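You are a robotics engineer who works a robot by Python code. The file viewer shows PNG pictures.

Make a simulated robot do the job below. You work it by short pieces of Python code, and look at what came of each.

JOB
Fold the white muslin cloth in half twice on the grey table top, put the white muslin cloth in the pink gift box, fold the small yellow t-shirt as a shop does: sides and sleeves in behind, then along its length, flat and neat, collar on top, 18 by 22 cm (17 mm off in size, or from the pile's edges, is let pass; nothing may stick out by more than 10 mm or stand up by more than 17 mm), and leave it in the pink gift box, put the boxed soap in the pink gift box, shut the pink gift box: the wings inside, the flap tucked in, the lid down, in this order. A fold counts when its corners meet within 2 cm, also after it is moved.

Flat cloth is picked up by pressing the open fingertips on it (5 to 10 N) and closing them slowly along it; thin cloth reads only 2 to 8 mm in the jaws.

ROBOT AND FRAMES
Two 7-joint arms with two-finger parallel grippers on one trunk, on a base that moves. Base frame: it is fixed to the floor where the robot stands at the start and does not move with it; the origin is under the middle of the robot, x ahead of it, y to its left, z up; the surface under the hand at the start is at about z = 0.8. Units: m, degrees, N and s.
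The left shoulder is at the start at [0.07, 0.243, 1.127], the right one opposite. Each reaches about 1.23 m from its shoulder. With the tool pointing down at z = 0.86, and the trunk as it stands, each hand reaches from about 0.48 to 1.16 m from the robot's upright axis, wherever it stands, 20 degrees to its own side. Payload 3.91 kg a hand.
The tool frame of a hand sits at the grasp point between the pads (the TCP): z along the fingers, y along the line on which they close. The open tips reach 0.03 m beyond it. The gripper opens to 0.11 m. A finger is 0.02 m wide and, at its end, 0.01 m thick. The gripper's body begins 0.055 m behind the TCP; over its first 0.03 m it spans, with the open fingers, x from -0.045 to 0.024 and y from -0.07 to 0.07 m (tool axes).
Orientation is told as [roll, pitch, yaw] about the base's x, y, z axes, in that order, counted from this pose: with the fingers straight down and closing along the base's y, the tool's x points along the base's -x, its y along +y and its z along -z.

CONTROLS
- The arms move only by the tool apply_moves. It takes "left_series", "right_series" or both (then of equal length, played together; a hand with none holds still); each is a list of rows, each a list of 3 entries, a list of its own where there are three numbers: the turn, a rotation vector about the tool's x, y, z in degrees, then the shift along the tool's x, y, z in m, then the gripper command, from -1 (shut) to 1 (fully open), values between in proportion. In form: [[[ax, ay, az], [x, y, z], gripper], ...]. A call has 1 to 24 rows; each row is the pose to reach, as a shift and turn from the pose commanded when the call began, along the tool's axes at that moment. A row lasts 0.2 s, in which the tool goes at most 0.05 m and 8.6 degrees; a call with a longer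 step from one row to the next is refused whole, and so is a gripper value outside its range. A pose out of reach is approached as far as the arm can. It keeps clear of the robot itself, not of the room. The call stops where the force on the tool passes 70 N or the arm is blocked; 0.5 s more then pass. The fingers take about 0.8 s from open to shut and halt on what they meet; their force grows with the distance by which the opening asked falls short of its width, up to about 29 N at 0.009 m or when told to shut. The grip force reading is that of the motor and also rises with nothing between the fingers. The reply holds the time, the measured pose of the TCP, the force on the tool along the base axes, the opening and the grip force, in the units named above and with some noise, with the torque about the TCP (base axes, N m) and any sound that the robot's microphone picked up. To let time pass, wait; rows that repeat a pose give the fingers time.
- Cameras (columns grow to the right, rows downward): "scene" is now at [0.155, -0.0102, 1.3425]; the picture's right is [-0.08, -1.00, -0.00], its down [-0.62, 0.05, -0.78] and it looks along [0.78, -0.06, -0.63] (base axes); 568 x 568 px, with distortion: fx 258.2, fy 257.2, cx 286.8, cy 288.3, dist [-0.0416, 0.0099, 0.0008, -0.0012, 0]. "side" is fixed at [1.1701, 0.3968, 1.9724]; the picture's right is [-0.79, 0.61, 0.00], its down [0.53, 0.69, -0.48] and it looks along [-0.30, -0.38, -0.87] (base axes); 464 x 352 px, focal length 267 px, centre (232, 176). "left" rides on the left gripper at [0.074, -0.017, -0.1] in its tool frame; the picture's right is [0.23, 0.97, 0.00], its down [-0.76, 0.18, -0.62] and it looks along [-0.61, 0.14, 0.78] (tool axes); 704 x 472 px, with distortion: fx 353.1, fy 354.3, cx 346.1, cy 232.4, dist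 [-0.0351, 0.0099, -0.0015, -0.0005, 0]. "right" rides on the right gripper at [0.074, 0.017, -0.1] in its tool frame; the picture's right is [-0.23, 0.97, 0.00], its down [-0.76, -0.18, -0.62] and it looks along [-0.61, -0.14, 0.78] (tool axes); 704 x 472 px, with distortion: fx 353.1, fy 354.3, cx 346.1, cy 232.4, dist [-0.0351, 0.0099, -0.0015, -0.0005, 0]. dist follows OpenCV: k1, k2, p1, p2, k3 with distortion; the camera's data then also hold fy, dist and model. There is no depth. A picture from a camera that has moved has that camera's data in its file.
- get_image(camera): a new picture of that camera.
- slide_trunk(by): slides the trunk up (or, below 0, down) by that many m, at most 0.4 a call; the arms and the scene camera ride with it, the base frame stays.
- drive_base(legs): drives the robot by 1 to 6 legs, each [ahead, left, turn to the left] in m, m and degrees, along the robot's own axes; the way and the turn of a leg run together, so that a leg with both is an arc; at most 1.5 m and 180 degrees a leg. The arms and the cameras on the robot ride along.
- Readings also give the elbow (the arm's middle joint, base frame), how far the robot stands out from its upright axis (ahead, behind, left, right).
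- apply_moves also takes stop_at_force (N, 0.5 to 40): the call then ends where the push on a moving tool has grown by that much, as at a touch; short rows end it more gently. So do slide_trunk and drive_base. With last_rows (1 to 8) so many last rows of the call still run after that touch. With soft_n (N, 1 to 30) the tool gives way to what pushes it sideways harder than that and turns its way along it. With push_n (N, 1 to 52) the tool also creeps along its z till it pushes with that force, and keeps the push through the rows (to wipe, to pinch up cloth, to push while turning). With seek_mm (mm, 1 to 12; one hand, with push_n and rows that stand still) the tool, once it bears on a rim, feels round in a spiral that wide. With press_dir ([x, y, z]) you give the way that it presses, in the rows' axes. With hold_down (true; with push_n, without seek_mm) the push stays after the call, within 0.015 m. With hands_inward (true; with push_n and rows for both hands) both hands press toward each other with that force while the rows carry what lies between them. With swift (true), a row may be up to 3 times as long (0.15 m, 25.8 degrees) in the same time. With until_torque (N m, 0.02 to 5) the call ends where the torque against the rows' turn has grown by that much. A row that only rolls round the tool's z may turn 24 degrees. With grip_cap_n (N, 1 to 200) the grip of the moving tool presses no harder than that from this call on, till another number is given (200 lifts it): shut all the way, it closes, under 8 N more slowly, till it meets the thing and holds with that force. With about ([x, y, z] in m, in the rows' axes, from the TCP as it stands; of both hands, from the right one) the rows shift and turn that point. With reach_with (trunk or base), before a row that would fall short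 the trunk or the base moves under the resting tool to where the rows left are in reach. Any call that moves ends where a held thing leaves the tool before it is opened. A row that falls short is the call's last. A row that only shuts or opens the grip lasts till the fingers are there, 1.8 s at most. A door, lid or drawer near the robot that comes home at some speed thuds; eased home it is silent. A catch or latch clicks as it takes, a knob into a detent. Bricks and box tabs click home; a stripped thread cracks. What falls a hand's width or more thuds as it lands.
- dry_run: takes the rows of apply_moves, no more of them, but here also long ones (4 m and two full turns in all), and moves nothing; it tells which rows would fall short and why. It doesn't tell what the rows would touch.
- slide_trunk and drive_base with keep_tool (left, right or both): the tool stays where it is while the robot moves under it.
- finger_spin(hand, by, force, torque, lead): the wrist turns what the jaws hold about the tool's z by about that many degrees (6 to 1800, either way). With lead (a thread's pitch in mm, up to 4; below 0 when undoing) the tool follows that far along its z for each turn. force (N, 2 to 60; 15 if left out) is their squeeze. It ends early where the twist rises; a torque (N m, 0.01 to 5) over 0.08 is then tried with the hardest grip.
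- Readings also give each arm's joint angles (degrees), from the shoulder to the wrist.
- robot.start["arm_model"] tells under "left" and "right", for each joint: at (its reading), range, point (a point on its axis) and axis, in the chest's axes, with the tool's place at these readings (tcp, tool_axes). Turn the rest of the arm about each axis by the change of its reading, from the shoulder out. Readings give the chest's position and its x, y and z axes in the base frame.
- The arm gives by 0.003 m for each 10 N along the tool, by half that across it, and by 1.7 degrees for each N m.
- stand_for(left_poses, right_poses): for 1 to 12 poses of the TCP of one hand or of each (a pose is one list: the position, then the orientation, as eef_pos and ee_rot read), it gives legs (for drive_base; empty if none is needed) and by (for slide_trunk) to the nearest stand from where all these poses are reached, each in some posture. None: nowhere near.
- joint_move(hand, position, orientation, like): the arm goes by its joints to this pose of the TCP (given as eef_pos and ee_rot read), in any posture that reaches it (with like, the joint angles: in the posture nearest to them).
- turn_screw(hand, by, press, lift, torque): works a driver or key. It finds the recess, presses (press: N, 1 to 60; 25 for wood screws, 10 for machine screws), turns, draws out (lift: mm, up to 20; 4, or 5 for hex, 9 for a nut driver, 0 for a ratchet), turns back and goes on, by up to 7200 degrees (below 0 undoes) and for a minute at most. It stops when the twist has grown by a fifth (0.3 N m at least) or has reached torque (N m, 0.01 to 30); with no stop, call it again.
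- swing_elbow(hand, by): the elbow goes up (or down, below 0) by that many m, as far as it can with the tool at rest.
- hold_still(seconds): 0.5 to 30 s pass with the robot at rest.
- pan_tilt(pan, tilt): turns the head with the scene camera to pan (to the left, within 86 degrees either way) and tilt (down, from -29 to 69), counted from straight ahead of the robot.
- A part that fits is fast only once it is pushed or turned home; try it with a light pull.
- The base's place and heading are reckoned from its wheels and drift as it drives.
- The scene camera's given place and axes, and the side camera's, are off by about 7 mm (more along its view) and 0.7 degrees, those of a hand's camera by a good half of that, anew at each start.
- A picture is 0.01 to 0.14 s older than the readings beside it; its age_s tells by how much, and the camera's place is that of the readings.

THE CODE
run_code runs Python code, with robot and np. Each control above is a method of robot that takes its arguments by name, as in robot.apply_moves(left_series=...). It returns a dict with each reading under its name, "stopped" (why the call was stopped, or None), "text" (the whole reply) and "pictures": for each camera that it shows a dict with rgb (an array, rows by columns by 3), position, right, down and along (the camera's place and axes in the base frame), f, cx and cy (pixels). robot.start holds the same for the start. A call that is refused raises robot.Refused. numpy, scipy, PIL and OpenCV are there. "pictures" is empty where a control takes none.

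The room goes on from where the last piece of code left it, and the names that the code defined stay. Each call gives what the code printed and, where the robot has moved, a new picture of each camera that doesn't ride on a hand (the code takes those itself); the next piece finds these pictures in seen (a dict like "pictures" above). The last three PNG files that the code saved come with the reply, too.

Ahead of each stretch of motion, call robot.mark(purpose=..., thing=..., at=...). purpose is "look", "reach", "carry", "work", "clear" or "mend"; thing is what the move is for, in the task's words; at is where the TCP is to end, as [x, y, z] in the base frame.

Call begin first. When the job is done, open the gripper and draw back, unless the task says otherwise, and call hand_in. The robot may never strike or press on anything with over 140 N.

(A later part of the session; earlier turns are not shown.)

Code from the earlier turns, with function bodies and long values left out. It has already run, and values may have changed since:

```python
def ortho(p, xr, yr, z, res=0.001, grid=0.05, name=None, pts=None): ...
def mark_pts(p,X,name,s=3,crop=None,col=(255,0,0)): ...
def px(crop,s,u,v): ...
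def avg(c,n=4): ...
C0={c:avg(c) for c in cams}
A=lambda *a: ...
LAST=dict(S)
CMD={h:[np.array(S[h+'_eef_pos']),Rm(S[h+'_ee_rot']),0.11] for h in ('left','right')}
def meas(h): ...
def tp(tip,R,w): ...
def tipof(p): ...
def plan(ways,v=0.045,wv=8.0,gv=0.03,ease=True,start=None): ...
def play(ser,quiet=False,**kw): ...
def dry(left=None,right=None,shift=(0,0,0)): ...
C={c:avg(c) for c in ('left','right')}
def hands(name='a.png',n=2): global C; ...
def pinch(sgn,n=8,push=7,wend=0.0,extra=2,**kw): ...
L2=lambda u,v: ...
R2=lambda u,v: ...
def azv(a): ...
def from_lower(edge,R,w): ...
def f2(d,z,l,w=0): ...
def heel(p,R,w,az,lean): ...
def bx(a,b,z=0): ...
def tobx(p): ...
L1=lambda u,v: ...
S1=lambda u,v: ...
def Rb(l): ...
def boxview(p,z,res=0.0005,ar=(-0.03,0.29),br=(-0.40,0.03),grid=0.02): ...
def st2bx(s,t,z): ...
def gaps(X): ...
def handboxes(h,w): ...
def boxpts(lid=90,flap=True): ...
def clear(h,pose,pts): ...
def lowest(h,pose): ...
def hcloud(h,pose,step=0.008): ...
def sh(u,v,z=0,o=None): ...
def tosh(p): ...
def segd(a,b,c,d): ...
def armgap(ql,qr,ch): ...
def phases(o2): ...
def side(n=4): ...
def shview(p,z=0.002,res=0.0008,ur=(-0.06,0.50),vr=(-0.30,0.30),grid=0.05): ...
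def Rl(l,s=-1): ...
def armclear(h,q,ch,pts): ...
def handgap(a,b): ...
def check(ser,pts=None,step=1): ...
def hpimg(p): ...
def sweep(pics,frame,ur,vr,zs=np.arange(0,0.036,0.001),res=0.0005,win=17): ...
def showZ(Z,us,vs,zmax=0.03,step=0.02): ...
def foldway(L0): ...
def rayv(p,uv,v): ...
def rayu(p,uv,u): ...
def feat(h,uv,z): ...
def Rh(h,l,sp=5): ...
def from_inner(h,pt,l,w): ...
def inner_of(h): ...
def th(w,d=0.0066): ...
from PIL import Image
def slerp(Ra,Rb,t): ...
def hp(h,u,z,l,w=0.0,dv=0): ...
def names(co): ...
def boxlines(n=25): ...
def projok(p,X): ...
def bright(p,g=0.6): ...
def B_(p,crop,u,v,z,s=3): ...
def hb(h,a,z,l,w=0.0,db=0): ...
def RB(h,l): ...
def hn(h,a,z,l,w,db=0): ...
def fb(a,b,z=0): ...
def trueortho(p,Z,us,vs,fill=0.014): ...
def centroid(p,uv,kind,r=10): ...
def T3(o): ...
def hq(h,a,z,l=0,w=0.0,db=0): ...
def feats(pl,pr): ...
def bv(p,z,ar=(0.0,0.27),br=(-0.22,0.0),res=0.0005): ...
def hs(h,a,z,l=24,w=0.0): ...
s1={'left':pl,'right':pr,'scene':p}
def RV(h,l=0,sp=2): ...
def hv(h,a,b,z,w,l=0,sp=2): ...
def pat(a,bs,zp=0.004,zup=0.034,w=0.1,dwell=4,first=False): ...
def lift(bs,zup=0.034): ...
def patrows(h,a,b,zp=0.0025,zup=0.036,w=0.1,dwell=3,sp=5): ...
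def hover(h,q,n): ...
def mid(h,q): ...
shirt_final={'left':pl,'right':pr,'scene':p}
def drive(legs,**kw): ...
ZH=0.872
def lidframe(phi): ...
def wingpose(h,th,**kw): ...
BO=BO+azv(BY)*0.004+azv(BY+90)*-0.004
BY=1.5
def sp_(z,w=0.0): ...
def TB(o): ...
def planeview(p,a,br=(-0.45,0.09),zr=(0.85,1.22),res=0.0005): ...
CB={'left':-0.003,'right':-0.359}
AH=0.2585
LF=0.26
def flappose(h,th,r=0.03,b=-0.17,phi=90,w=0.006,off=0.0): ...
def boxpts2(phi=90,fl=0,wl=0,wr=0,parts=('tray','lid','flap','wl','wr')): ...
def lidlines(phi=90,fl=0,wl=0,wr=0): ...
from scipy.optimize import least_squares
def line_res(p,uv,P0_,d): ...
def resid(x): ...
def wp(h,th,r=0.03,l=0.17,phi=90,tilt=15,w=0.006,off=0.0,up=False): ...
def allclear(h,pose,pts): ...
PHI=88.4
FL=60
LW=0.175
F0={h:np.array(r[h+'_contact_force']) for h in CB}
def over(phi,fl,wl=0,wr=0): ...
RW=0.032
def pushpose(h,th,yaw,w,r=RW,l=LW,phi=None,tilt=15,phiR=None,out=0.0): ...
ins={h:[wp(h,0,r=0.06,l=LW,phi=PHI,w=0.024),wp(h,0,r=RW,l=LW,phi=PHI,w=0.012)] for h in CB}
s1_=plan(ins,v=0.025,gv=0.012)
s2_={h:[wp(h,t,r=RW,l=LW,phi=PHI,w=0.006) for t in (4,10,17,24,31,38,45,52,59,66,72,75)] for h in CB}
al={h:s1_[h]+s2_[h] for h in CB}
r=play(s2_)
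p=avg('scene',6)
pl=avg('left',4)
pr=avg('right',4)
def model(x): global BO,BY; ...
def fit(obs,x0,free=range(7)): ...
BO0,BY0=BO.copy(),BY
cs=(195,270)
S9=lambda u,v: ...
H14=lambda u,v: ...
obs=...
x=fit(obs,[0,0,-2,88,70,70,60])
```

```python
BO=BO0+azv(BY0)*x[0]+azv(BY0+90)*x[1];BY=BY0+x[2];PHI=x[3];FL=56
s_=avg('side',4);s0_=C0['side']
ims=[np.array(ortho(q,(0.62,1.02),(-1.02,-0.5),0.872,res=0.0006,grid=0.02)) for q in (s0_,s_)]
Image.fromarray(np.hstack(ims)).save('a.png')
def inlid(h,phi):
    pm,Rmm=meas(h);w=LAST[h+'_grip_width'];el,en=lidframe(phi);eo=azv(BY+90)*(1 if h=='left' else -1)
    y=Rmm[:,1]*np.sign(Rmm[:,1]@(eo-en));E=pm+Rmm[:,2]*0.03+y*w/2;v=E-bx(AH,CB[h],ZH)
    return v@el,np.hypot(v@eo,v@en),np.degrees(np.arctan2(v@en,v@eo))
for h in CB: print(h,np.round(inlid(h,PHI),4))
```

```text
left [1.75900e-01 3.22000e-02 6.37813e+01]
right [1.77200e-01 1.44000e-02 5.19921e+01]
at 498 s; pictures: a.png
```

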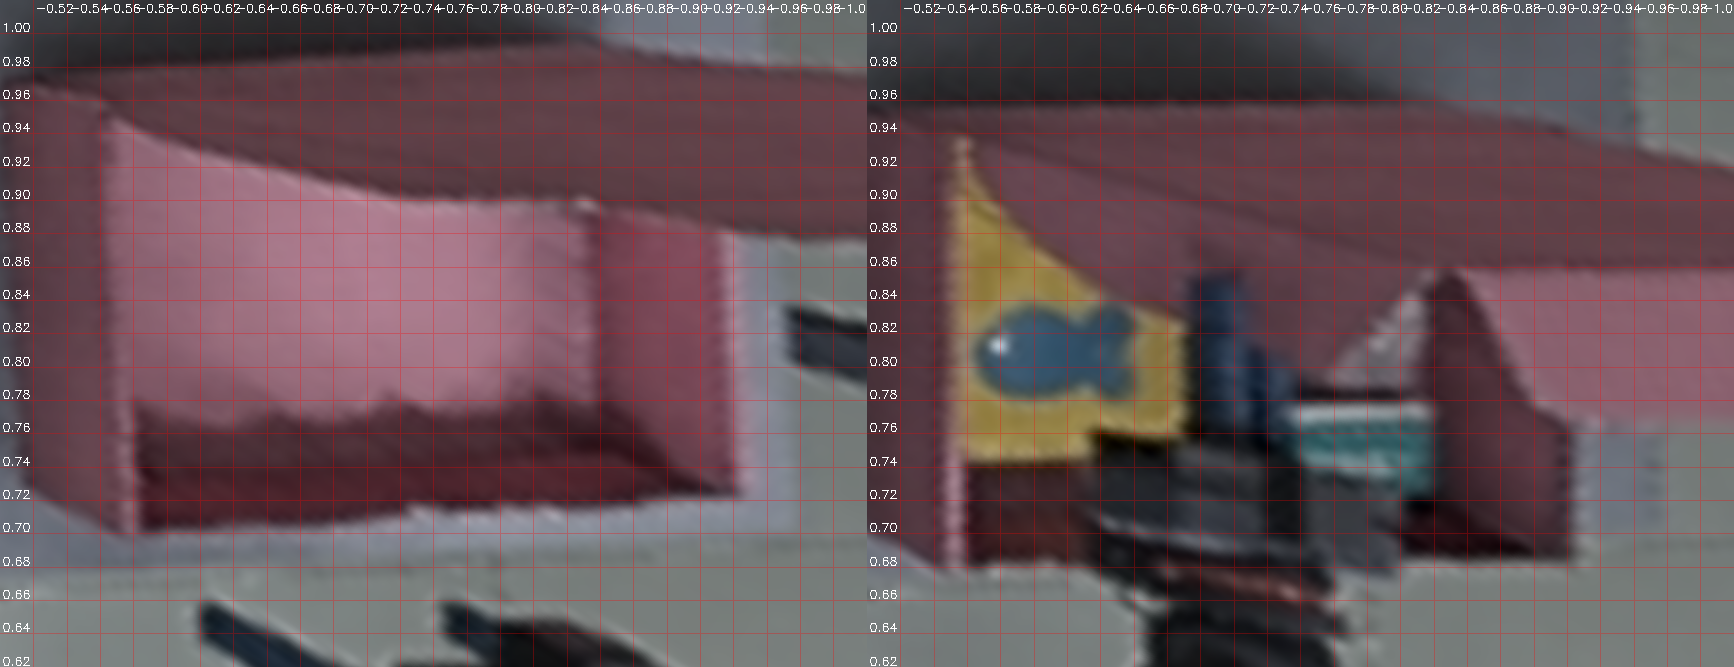

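```python
WPROF=([0.004,0.02,0.04,0.08,0.115,0.232,0.254],[0.013,0.029,0.038,0.055,0.063,0.063,0.0])
def forkstate(h):
    p_,R,w=CMD[h];el,en=lidframe(PHI);eo=azv(BY+90)*(1 if h=='left' else -1)
    v=tipof(CMD[h])-bx(AH,CB[h],ZH);z=-R[:,2];al=np.degrees(np.arctan2(z@en,z@eo));tau=np.degrees(np.arcsin(z@el))
    d=eo*np.cos(np.radians(al))+en*np.sin(np.radians(al));nn=-eo*np.sin(np.radians(al))+en*np.cos(np.radians(al))
    s=(0.063-v@d)/(z@d);return dict(al=al,tau=tau,bite=s,le=v@el+s*(z@el),off=v@nn)
FS={h:forkstate(h) for h in CB};print(FS)
def fork(h,al,tau,phi,w=0.006,off=0.0,dbite=0.0,le=None):
    f=FS[h];s=f['bite']+dbite;t=np.radians(tau)
    return wp(h,al,r=0.063-s*np.cos(t),l=(f['le'] if le is None else le)-s*np.sin(t),phi=phi,tilt=tau,w=w,off=off)
TR=boxpts2(parts=('tray',))
for phi in (52,48,45,42):
    FLP=boxpts2(phi,56,parts=('flap',));LD=boxpts2(phi,56,parts=('lid',))
    print(phi)
    for tau in (30,34,38,42,46):
        print('  ',tau,[(clear(h,fork(h,101,tau,phi),FLP),clear(h,fork(h,101,tau,phi),TR),clear(h,fork(h,101,tau,phi),LD)[1]) for h in CB])
```

```text
{'left': {'al': np.float64(77.52300329504128), 'tau': np.float64(16.10858412570043), 'bite': np.float64(0.035217445085078306), 'le': np.float64(0.18536193268702342), 'off': np.float64(-0.0025338145227129486)}, 'right': {'al': np.float64(72.31615444339324), 'tau': np.float64(16.0451355849557), 'bite': np.float64(0.052080620354689355), 'le': np.float64(0.18919247319106963), 'off': np.float64(-0.0036533537894252186)}}
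52
   30 [(('body', 0.0475), ('cam', -0.0015), 0.0242), (('body2', 0.0418), ('cam', 0.0017), 0.0103)]
   34 [(('body2', 0.0426), ('cam', 0.0058), 0.0249), (('body2', 0.0372), ('cam', 0.009), 0.0112)]
   38 [(('body2', 0.0364), ('cam', 0.013), 0.0258), (('body2', 0.0326), ('cam', 0.016), 0.013)]
   42 [(('body2', 0.0304), ('cam', 0.0196), 0.0267), (('body2', 0.0275), ('cam', 0.0224), 0.0146)]
   46 [(('body2', 0.0248), ('cam', 0.0256), 0.028), (('body2', 0.0222), ('cam', 0.0282), 0.0168)]
48
   30 [(('body', 0.0475), ('cam', -0.017), 0.0242), (('body2', 0.0418), ('cam', -0.0041), 0.0103)]
   34 [(('body2', 0.0426), ('cam', -0.0109), 0.0249), (('body2', 0.0372), ('cam', -0.0081), 0.0112)]
   38 [(('body2', 0.0364), ('cam', -0.0046), 0.0258), (('body2', 0.0326), ('cam', -0.0016), 0.013)]
   42 [(('body2', 0.0304), ('cam', 0.0016), 0.0267), (('body2', 0.0275), ('cam', 0.0044), 0.0146)]
   46 [(('body2', 0.0248), ('cam', 0.0076), 0.028), (('body2', 0.0222), ('cam', 0.0101), 0.0168)]
45
   30 [(('body', 0.0475), ('cam', -0.0179), 0.0242), (('body2', 0.0418), ('cam', -0.0071), 0.0103)]
   34 [(('body2', 0.0426), ('cam', -0.0206), 0.0249), (('body2', 0.0372), ('cam', -0.0111), 0.0112)]
   38 [(('body2', 0.0364), ('cam', -0.0167), 0.0258), (('body2', 0.0326), ('cam', -0.0141), 0.013)]
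   42 [(('body2', 0.0304), ('cam', -0.0104), 0.0267), (('body2', 0.0275), ('cam', -0.0081), 0.0146)]
   46 [(('body2', 0.0248), ('cam', -0.0041), 0.028), (('body2', 0.0222), ('cam', -0.0031), 0.0168)]
42
   30 [(('body', 0.0475), ('cam', -0.0178), 0.0242), (('body2', 0.0418), ('cam', -0.0076), 0.0103)]
   34 [(('body2', 0.0426), ('cam', -0.0214), 0.0249), (('body2', 0.0372), ('cam', -0.0124), 0.0112)]
   38 [(('body2', 0.0364), ('cam', -0.0172), 0.0258), (('body2', 0.0326), ('cam', -0.017), 0.013)]
   42 [(('body2', 0.0304), ('cam', -0.0122), 0.0267), (('body2', 0.0275), ('cam', -0.0205), 0.0146)]
   46 [(('body2', 0.0248), ('cam', -0.0071), 0.028), (('body2', 0.0222), ('cam', -0.015), 0.0168)]
at 498 s; pictures: none, as the robot has not moved
```

```python
for phi in (47,45,43,41):
    FLP=boxpts2(phi,56,parts=('flap',))
    print(phi)
    for tau in (50,53,56,59):
        print('  ',tau,[(clear(h,fork(h,100,tau,phi),FLP),clear(h,fork(h,100,tau,phi),TR)) for h in CB])
def path1(h):
    f=FS[h];o=[]
    for s in (0.1,0.28,0.46,0.64,0.82,0.95,1.0):
        o.append(fork(h,f['al']+(101-f['al'])*s,f['tau']+(22-f['tau'])*s,PHI+(85-PHI)*s,off=f['off']*(1-s)-0.0005*s))
    return o
def path2(h,p1=85,p2=45,t1=22,t2=54,n=14):
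    ss=np.cumsum([0.5]+[1]*(n-2)+[0.5]);ss=ss/ss[-1]
    return [fork(h,101,t1+(t2-t1)*s,p1+(p2-p1)*s,off=-0.0005) for s in ss]
P1={h:path1(h) for h in CB};P2={h:path2(h) for h in CB}
al={h:P1[h]+P2[h] for h in CB};T=check(al,TR);print(dry(al['left'],al['right']))
print([np.round(np.linalg.norm(tipof(P1[h][0])-tipof(CMD[h])),4) for h in CB])
```

```text
47
   50 [(('body2', 0.02), ('cam', 0.0099)), (('body2', 0.0174), ('cam', 0.0106))]
   53 [(('body2', 0.0155), ('cam', 0.0164)), (('body2', 0.013), ('cam', 0.0143))]
   56 [(('body2', 0.0109), ('cam', 0.023)), (('body2', 0.0086), ('cam', 0.018))]
   59 [(('body2', 0.0059), ('cam', 0.0296)), (('body2', 0.0042), ('cam', 0.0228))]
45
   50 [(('body2', 0.02), ('cam', 0.0029)), (('body2', 0.0174), ('cam', 0.0019))]
   53 [(('body2', 0.0155), ('cam', 0.0095)), (('body2', 0.013), ('cam', 0.0054))]
   56 [(('body2', 0.0109), ('cam', 0.0161)), (('body2', 0.0086), ('cam', 0.0089))]
   59 [(('body2', 0.0059), ('cam', 0.0227)), (('body2', 0.0042), ('cam', 0.0138))]
43
   50 [(('body2', 0.02), ('cam', -0.0009)), (('body2', 0.0174), ('cam', -0.0066))]
   53 [(('body2', 0.0155), ('cam', 0.004)), (('body2', 0.013), ('cam', -0.0032))]
   56 [(('body2', 0.0109), ('cam', 0.0099)), (('body2', 0.0086), ('cam', 0.0002))]
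   59 [(('body2', 0.0059), ('cam', 0.0164)), (('body2', 0.0042), ('cam', 0.0057))]
41
   50 [(('body2', 0.02), ('cam', -0.0011)), (('body2', 0.0174), ('cam', -0.013))]
   53 [(('body2', 0.0155), ('cam', 0.0031)), (('body2', 0.013), ('cam', -0.0089))]
   56 [(('body2', 0.0109), ('cam', 0.0078)), (('body2', 0.0086), ('cam', -0.0045))]
   59 [(('body2', 0.0059), ('cam', 0.0127)), (('body2', 0.0042), ('cam', -0.0002))]
left maxerr 0.000 minmargin 22 qend [ -1.  27. -33. 121. -44. -53.  72.] low ('cam', 0.0774) box ('cam', 0.0117) arm 0.097
right maxerr 0.000 minmargin 23 qend [ -2.  22. -30. 119. -44. -50.  69.] low ('cam', 0.0773) box ('cam', 0.0069) arm 0.088
rows 21 armgap 0.271 handgap 0.148
every row is in reach
[np.float64(0.0018), np.float64(0.0016)]
at 498 s; pictures: scene, side
```

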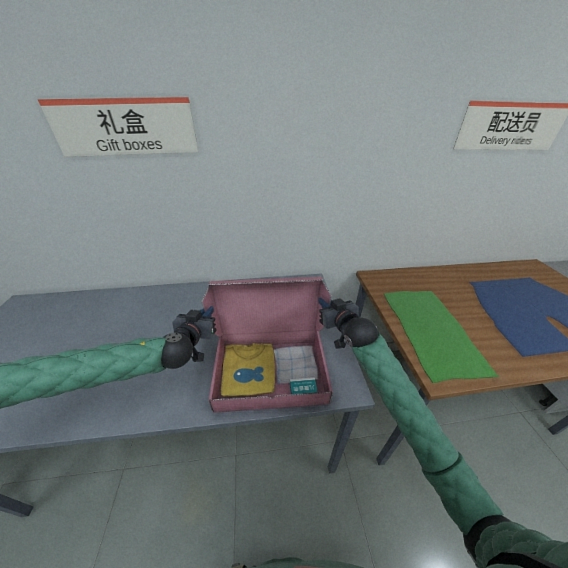

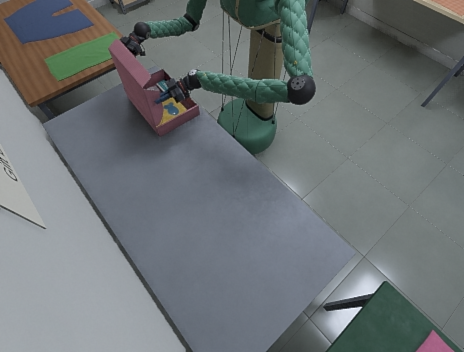

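```python
P2={h:path2(h,85,65,22,38,8) for h in CB}
r=play({h:P1[h]+P2[h] for h in CB})
print({h:np.array(r[h+'_contact_force'])-F0[h] for h in CB})
hands('c.png',3);pl,pr=C['left'],C['right'];p=avg('scene',4);over(65,56,98,98)
s_=side(3);mark_pts(s_,None,'a.png',s=8,crop=(100,20,225,150));
```

```text
t 501.5 stopped None
left tip [ 0.8341 -0.5806  1.0056] rot [-19.3, -75.8, 27.7] err [-0.6  1.7 -0.1] F [1.3, 2.7, 0.2] w 0.0062 gf 1.3 q [51.7, 48.2, -89.4, 123.3, -24.6, -84.6, 102.4]
right tip [ 0.8418 -0.9274  1.0063] rot [17.5, -76.0, -28.2] err [-0.9  1.4  1. ] F [-0.4, -2.5, -0.9] w 0.0064 gf 0.8 q [-4.2, -3.1, -11.2, 121.7, -30.1, -44.9, 27.7]
left joints allow a turn about the tool's z of: [310.0, -150.0] | right joints allow a turn about the tool's z of: [10.0, -320.0]
{'left': array([0.5, 2.5, 0.5]), 'right': array([ 0.9, -1.8, -1.6])}
at 502 s; pictures: scene, side, c.png, b.png, a.png
```

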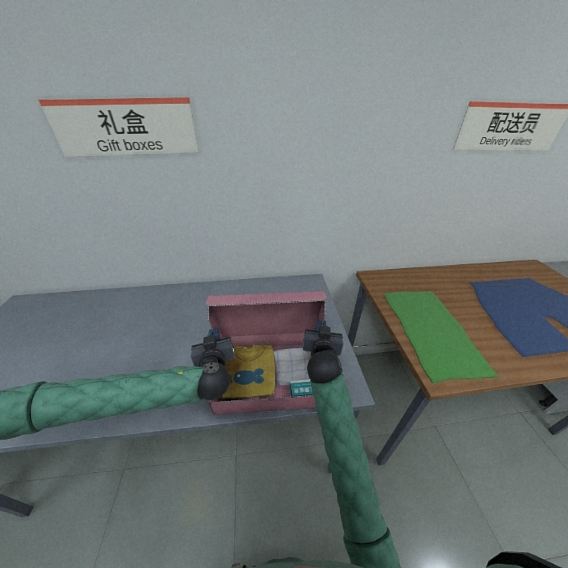

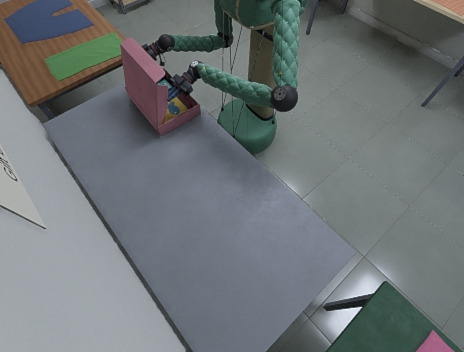

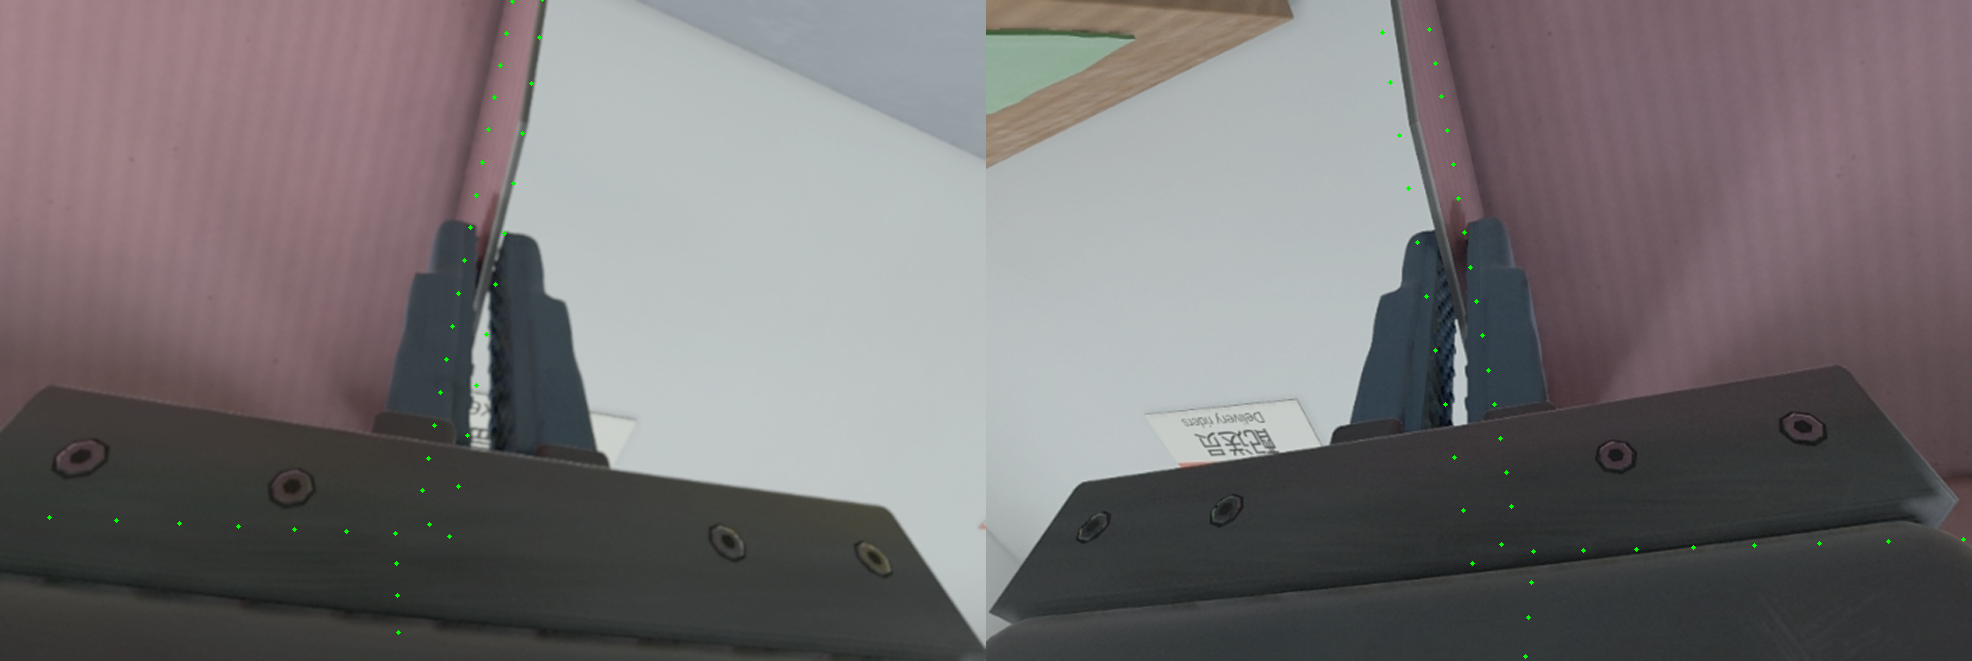

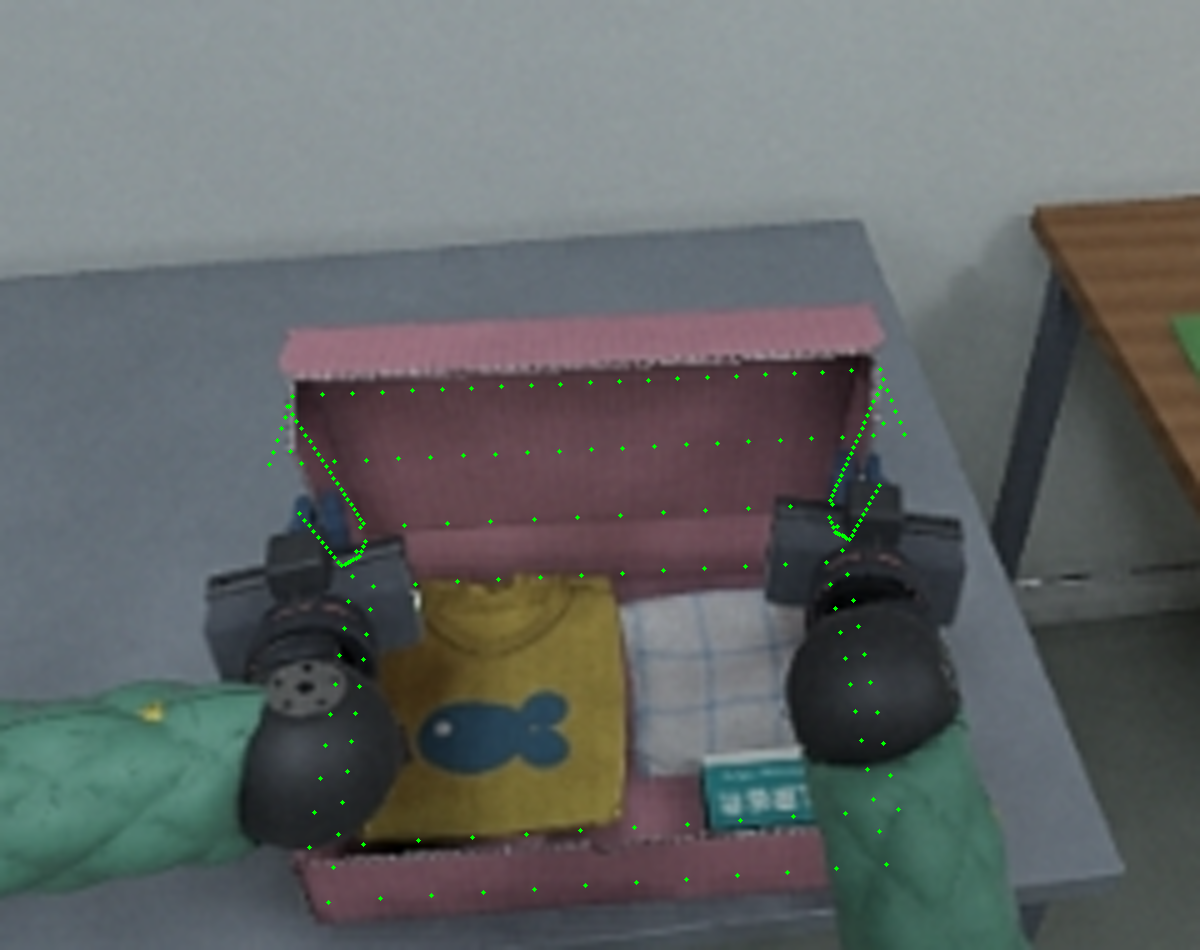

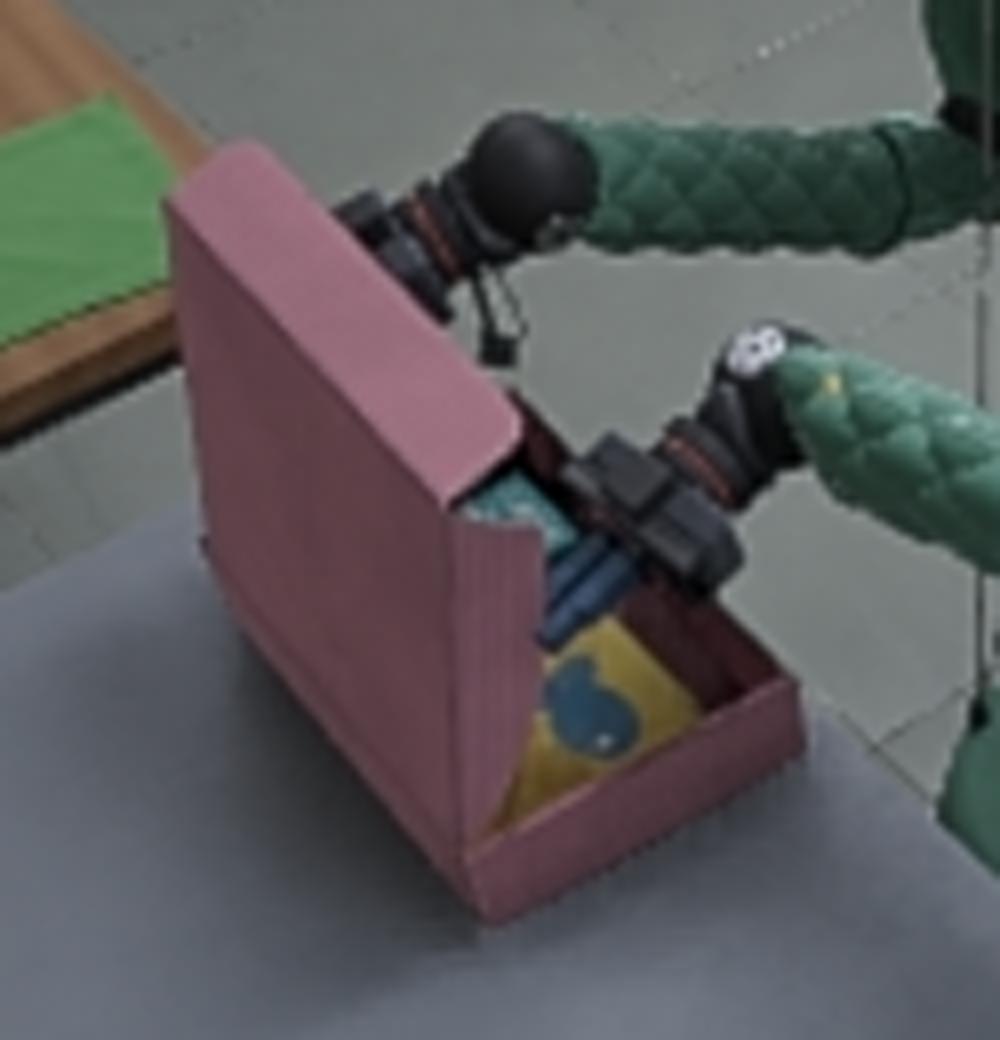

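```python
BO0,BY0=BO.copy(),BY
cs=(150,230);S5=lambda u,v:px(cs,5,u,v)
obs=[(p,S5(*uv),k,0.6) for k,uvs in (('front',((320,858),(810,834))),('hinge',((400,535),(780,519))),('fedge',((320,376),(840,356))),('fcrease',((300,330),(860,306)))) for uv in uvs]
obs+=[(pl,H14(*uv),k,1) for k,uvs in (('lcrease',((505,5),(460,205))),('ledge',((524,130),(478,300)))) for uv in uvs]
obs+=[(pr,H14(u-986,v),k,1) for k,uvs in (('rcrease',((1435,5),(1480,205))),('redge',((1415,130),(1460,315)))) for u,v in uvs]
x=fit(obs,[-0.01,0,0,76,98,98,56])
BO=BO0+azv(BY0)*x[0]+azv(BY0+90)*x[1];BY=BY0+x[2];PHI=x[3]
FS={h:forkstate(h) for h in CB};print(FS)
over(PHI,x[6],x[4],x[5])
```

```text
[-7.60000e-03  3.40000e-03 -5.69100e-01  7.65201e+01  9.44559e+01
  9.51462e+01  6.16066e+01]
[('front', np.float64(-2.7)), ('front', np.float64(-1.1)), ('hinge', np.float64(3.1)), ('hinge', np.float64(3.5)), ('fedge', np.float64(0.1)), ('fedge', np.float64(-0.1)), ('fcrease', np.float64(1.7)), ('fcrease', np.float64(-0.6)), ('lcrease', np.float64(-1.1)), ('lcrease', np.float64(-0.7)), ('ledge', np.float64(0.6)), ('ledge', np.float64(-0.6)), ('rcrease', np.float64(1.0)), ('rcrease', np.float64(0.7)), ('redge', np.float64(0.1)), ('redge', np.float64(-0.1))]
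{'left': {'al': np.float64(100.3053392498382), 'tau': np.float64(26.64206725475462), 'bite': np.float64(0.003755630401676835), 'le': np.float64(0.15333661262775553), 'off': np.float64(-0.0027544674744543673)}, 'right': {'al': np.float64(99.06713889513279), 'tau': np.float64(26.68670792406904), 'bite': np.float64(0.02399950925689763), 'le': np.float64(0.1578155058681773), 'off': np.float64(-0.004468429710741746)}}
at 502 s; pictures: c.png, b.png
```

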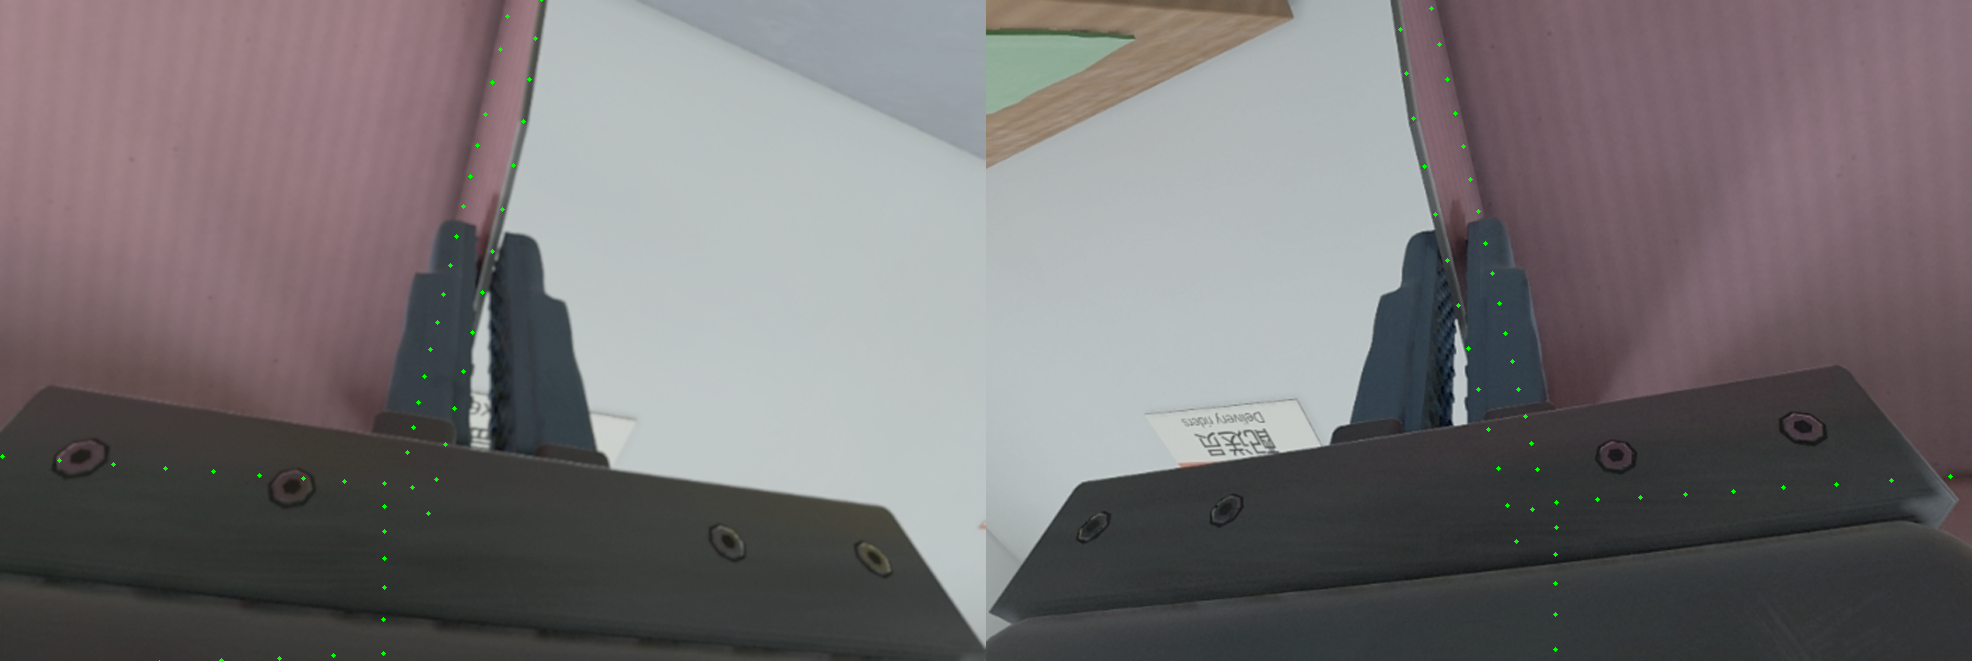

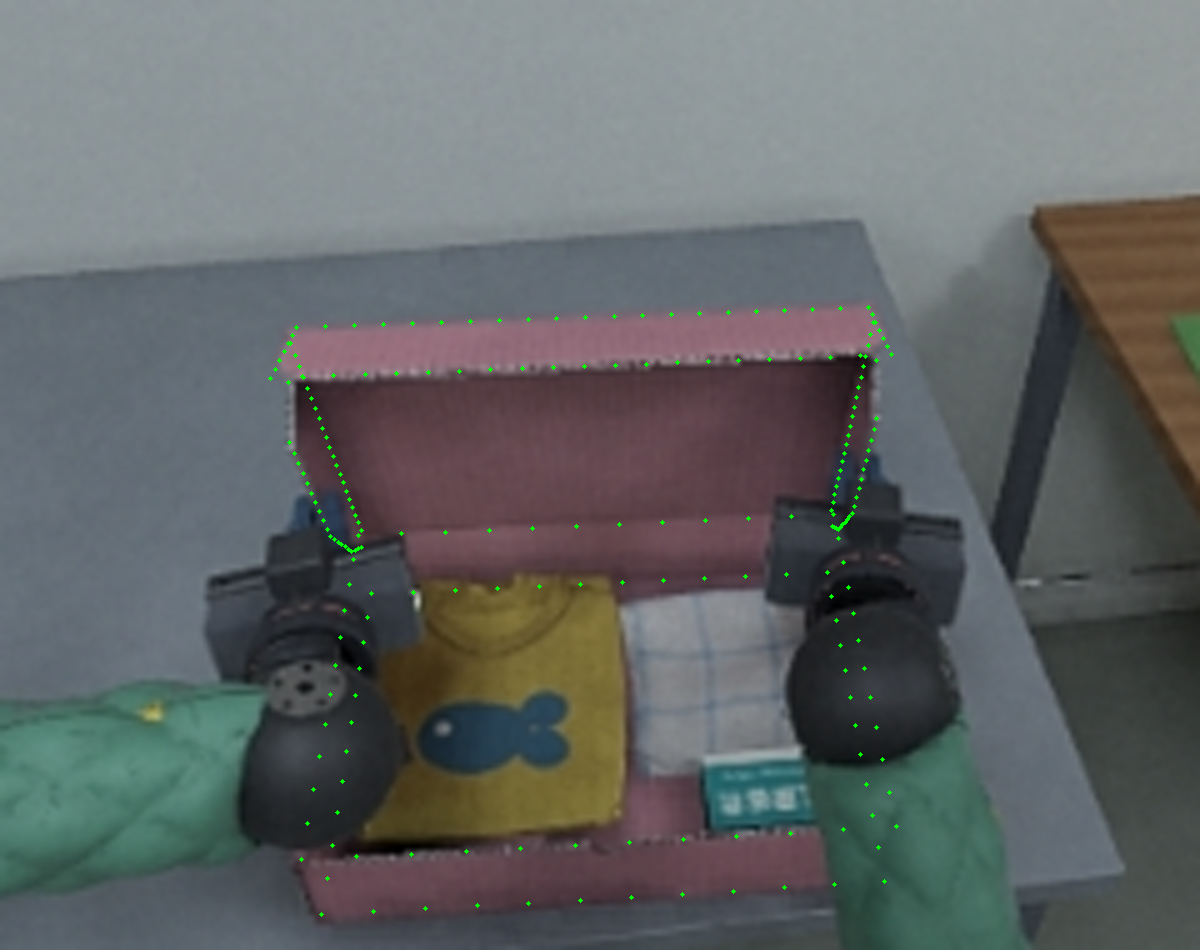

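```python
FL=60
fr,fl_=FS['right'],FS['left']
robot.mark(purpose='mend',thing='wings of the pink gift box',at=list(map(float,fork('left',100,27,PHI,dbite=0.028)[0])))
qR=fork('right',fr['al'],fr['tau'],PHI,w=0.0004,off=-0.002)
r=play({'right':[qR,qR,qR]})
rows=[fork('left',fl_['al']-0.5*s,fl_['tau']+3*s,PHI,w=0.006,off=fl_['off']+0.001*s,dbite=0.028*s,le=fl_['le']+0.006*s) for s in (0.15,0.4,0.65,0.88,1.0)]
qL=(rows[-1][0],rows[-1][1],0.0004)
r=play({'left':rows+[qL,qL,qL]})
print({h:np.array(r[h+'_contact_force'])-F0[h] for h in CB})
hands('c.png',3);pl,pr=C['left'],C['right'];p=avg('scene',4);over(PHI,FL,99,99)
```

```text
t 502.2 stopped None
left tip [ 0.8343 -0.5815  1.0057] rot [-19.6, -75.7, 27.7] err [-0.4  1.   0.1] F [1.2, 0.3, -0.4] w 0.006 gf 0.0 q [51.7, 48.2, -89.4, 123.4, -24.5, -84.5, 102.4]
right tip [ 0.8432 -0.9245  1.0065] rot [8.7, -76.5, -18.8] err [-0.1  1.6  1.1] F [-1.8, 0.0, -2.0] w 0.0 gf 20.3 q [-3.9, -2.3, -11.9, 121.6, -30.4, -45.2, 26.4]
right joints allow a turn about the tool's z of: [10.0, -310.0]
t 504.5 stopped None
left tip [ 0.8595 -0.5782  1.0034] rot [-7.9, -73.5, 15.5] err [-0.5  1.2 -0.1] F [0.9, 0.6, -0.6] w 0.0 gf 22.7 q [53.2, 48.0, -88.3, 121.3, -19.6, -81.5, 99.0]
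right tip [ 0.843  -0.9244  1.0064] rot [8.9, -76.5, -19.0] err [-0.3  1.7  1. ] F [-1.8, -0.1, -2.0] w 0.0 gf 20.4 q [-3.9, -2.4, -11.9, 121.6, -30.4, -45.2, 26.4]
left joints allow a turn about the tool's z of: [310.0, -150.0]
{'left': array([ 0.1,  0.4, -0.3]), 'right': array([-0.5,  0.6, -2.7])}
at 505 s; pictures: scene, side, c.png, b.png
```

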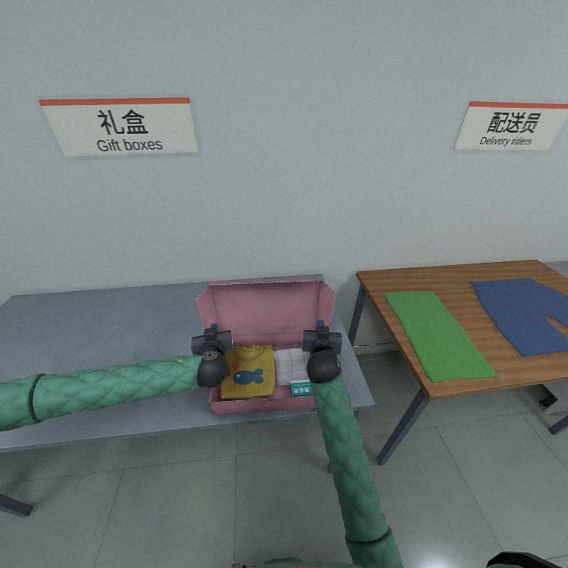

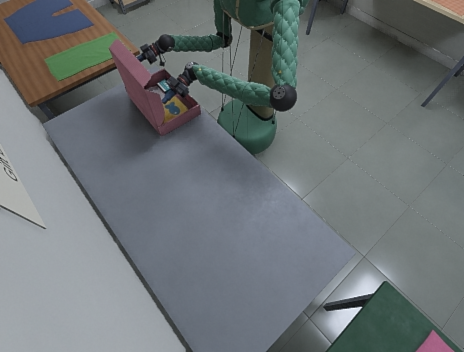

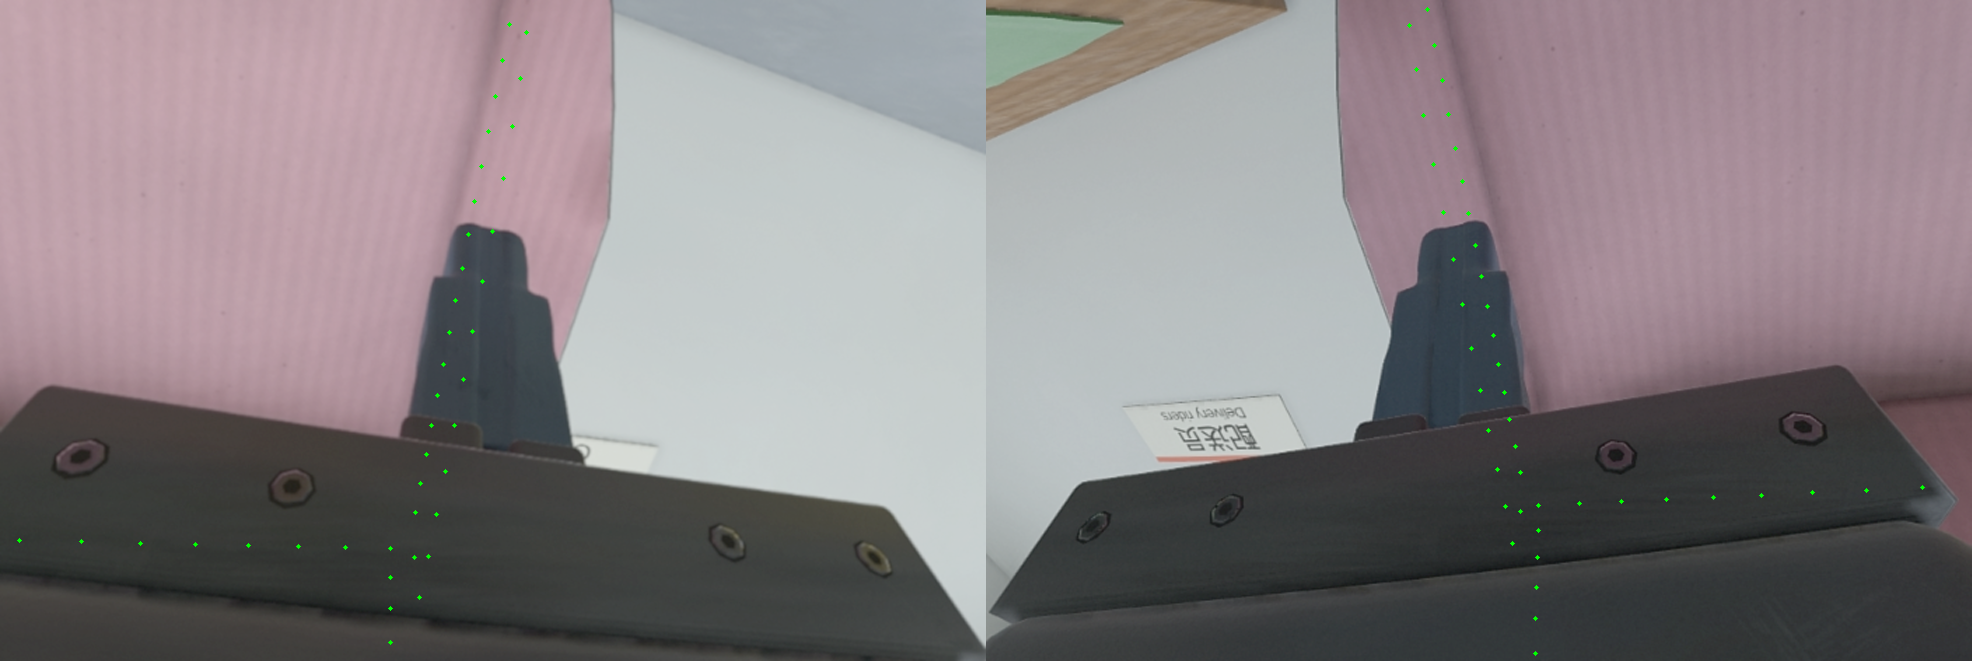

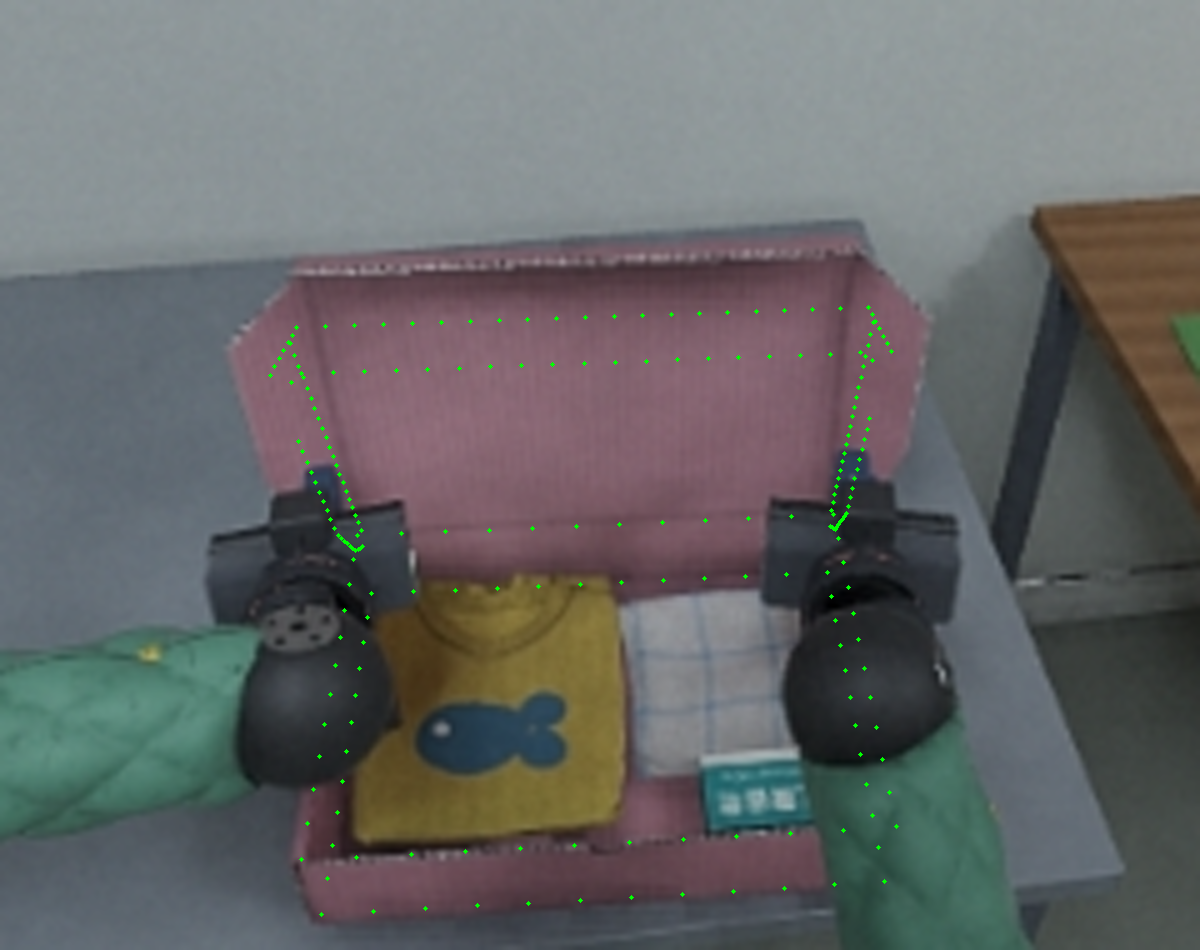

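```python
a1=mark_pts(bright(s1['left'],0.5),None,None,s=6,crop=(554,130,704,280));a2=mark_pts(bright(shirt_final['left'],0.5),None,None,s=6,crop=(490,10,640,160))
Image.fromarray(np.hstack([a1,a2])).save('a.png')
p=avg('scene',6);s_=side(5)
mark_pts(p,None,'b.png',s=8,crop=(190,270,345,420));mark_pts(s_,None,'c.png',s=9,crop=(100,30,215,145));
```

```text
at 505 s; pictures: a.png, b.png, c.png
```

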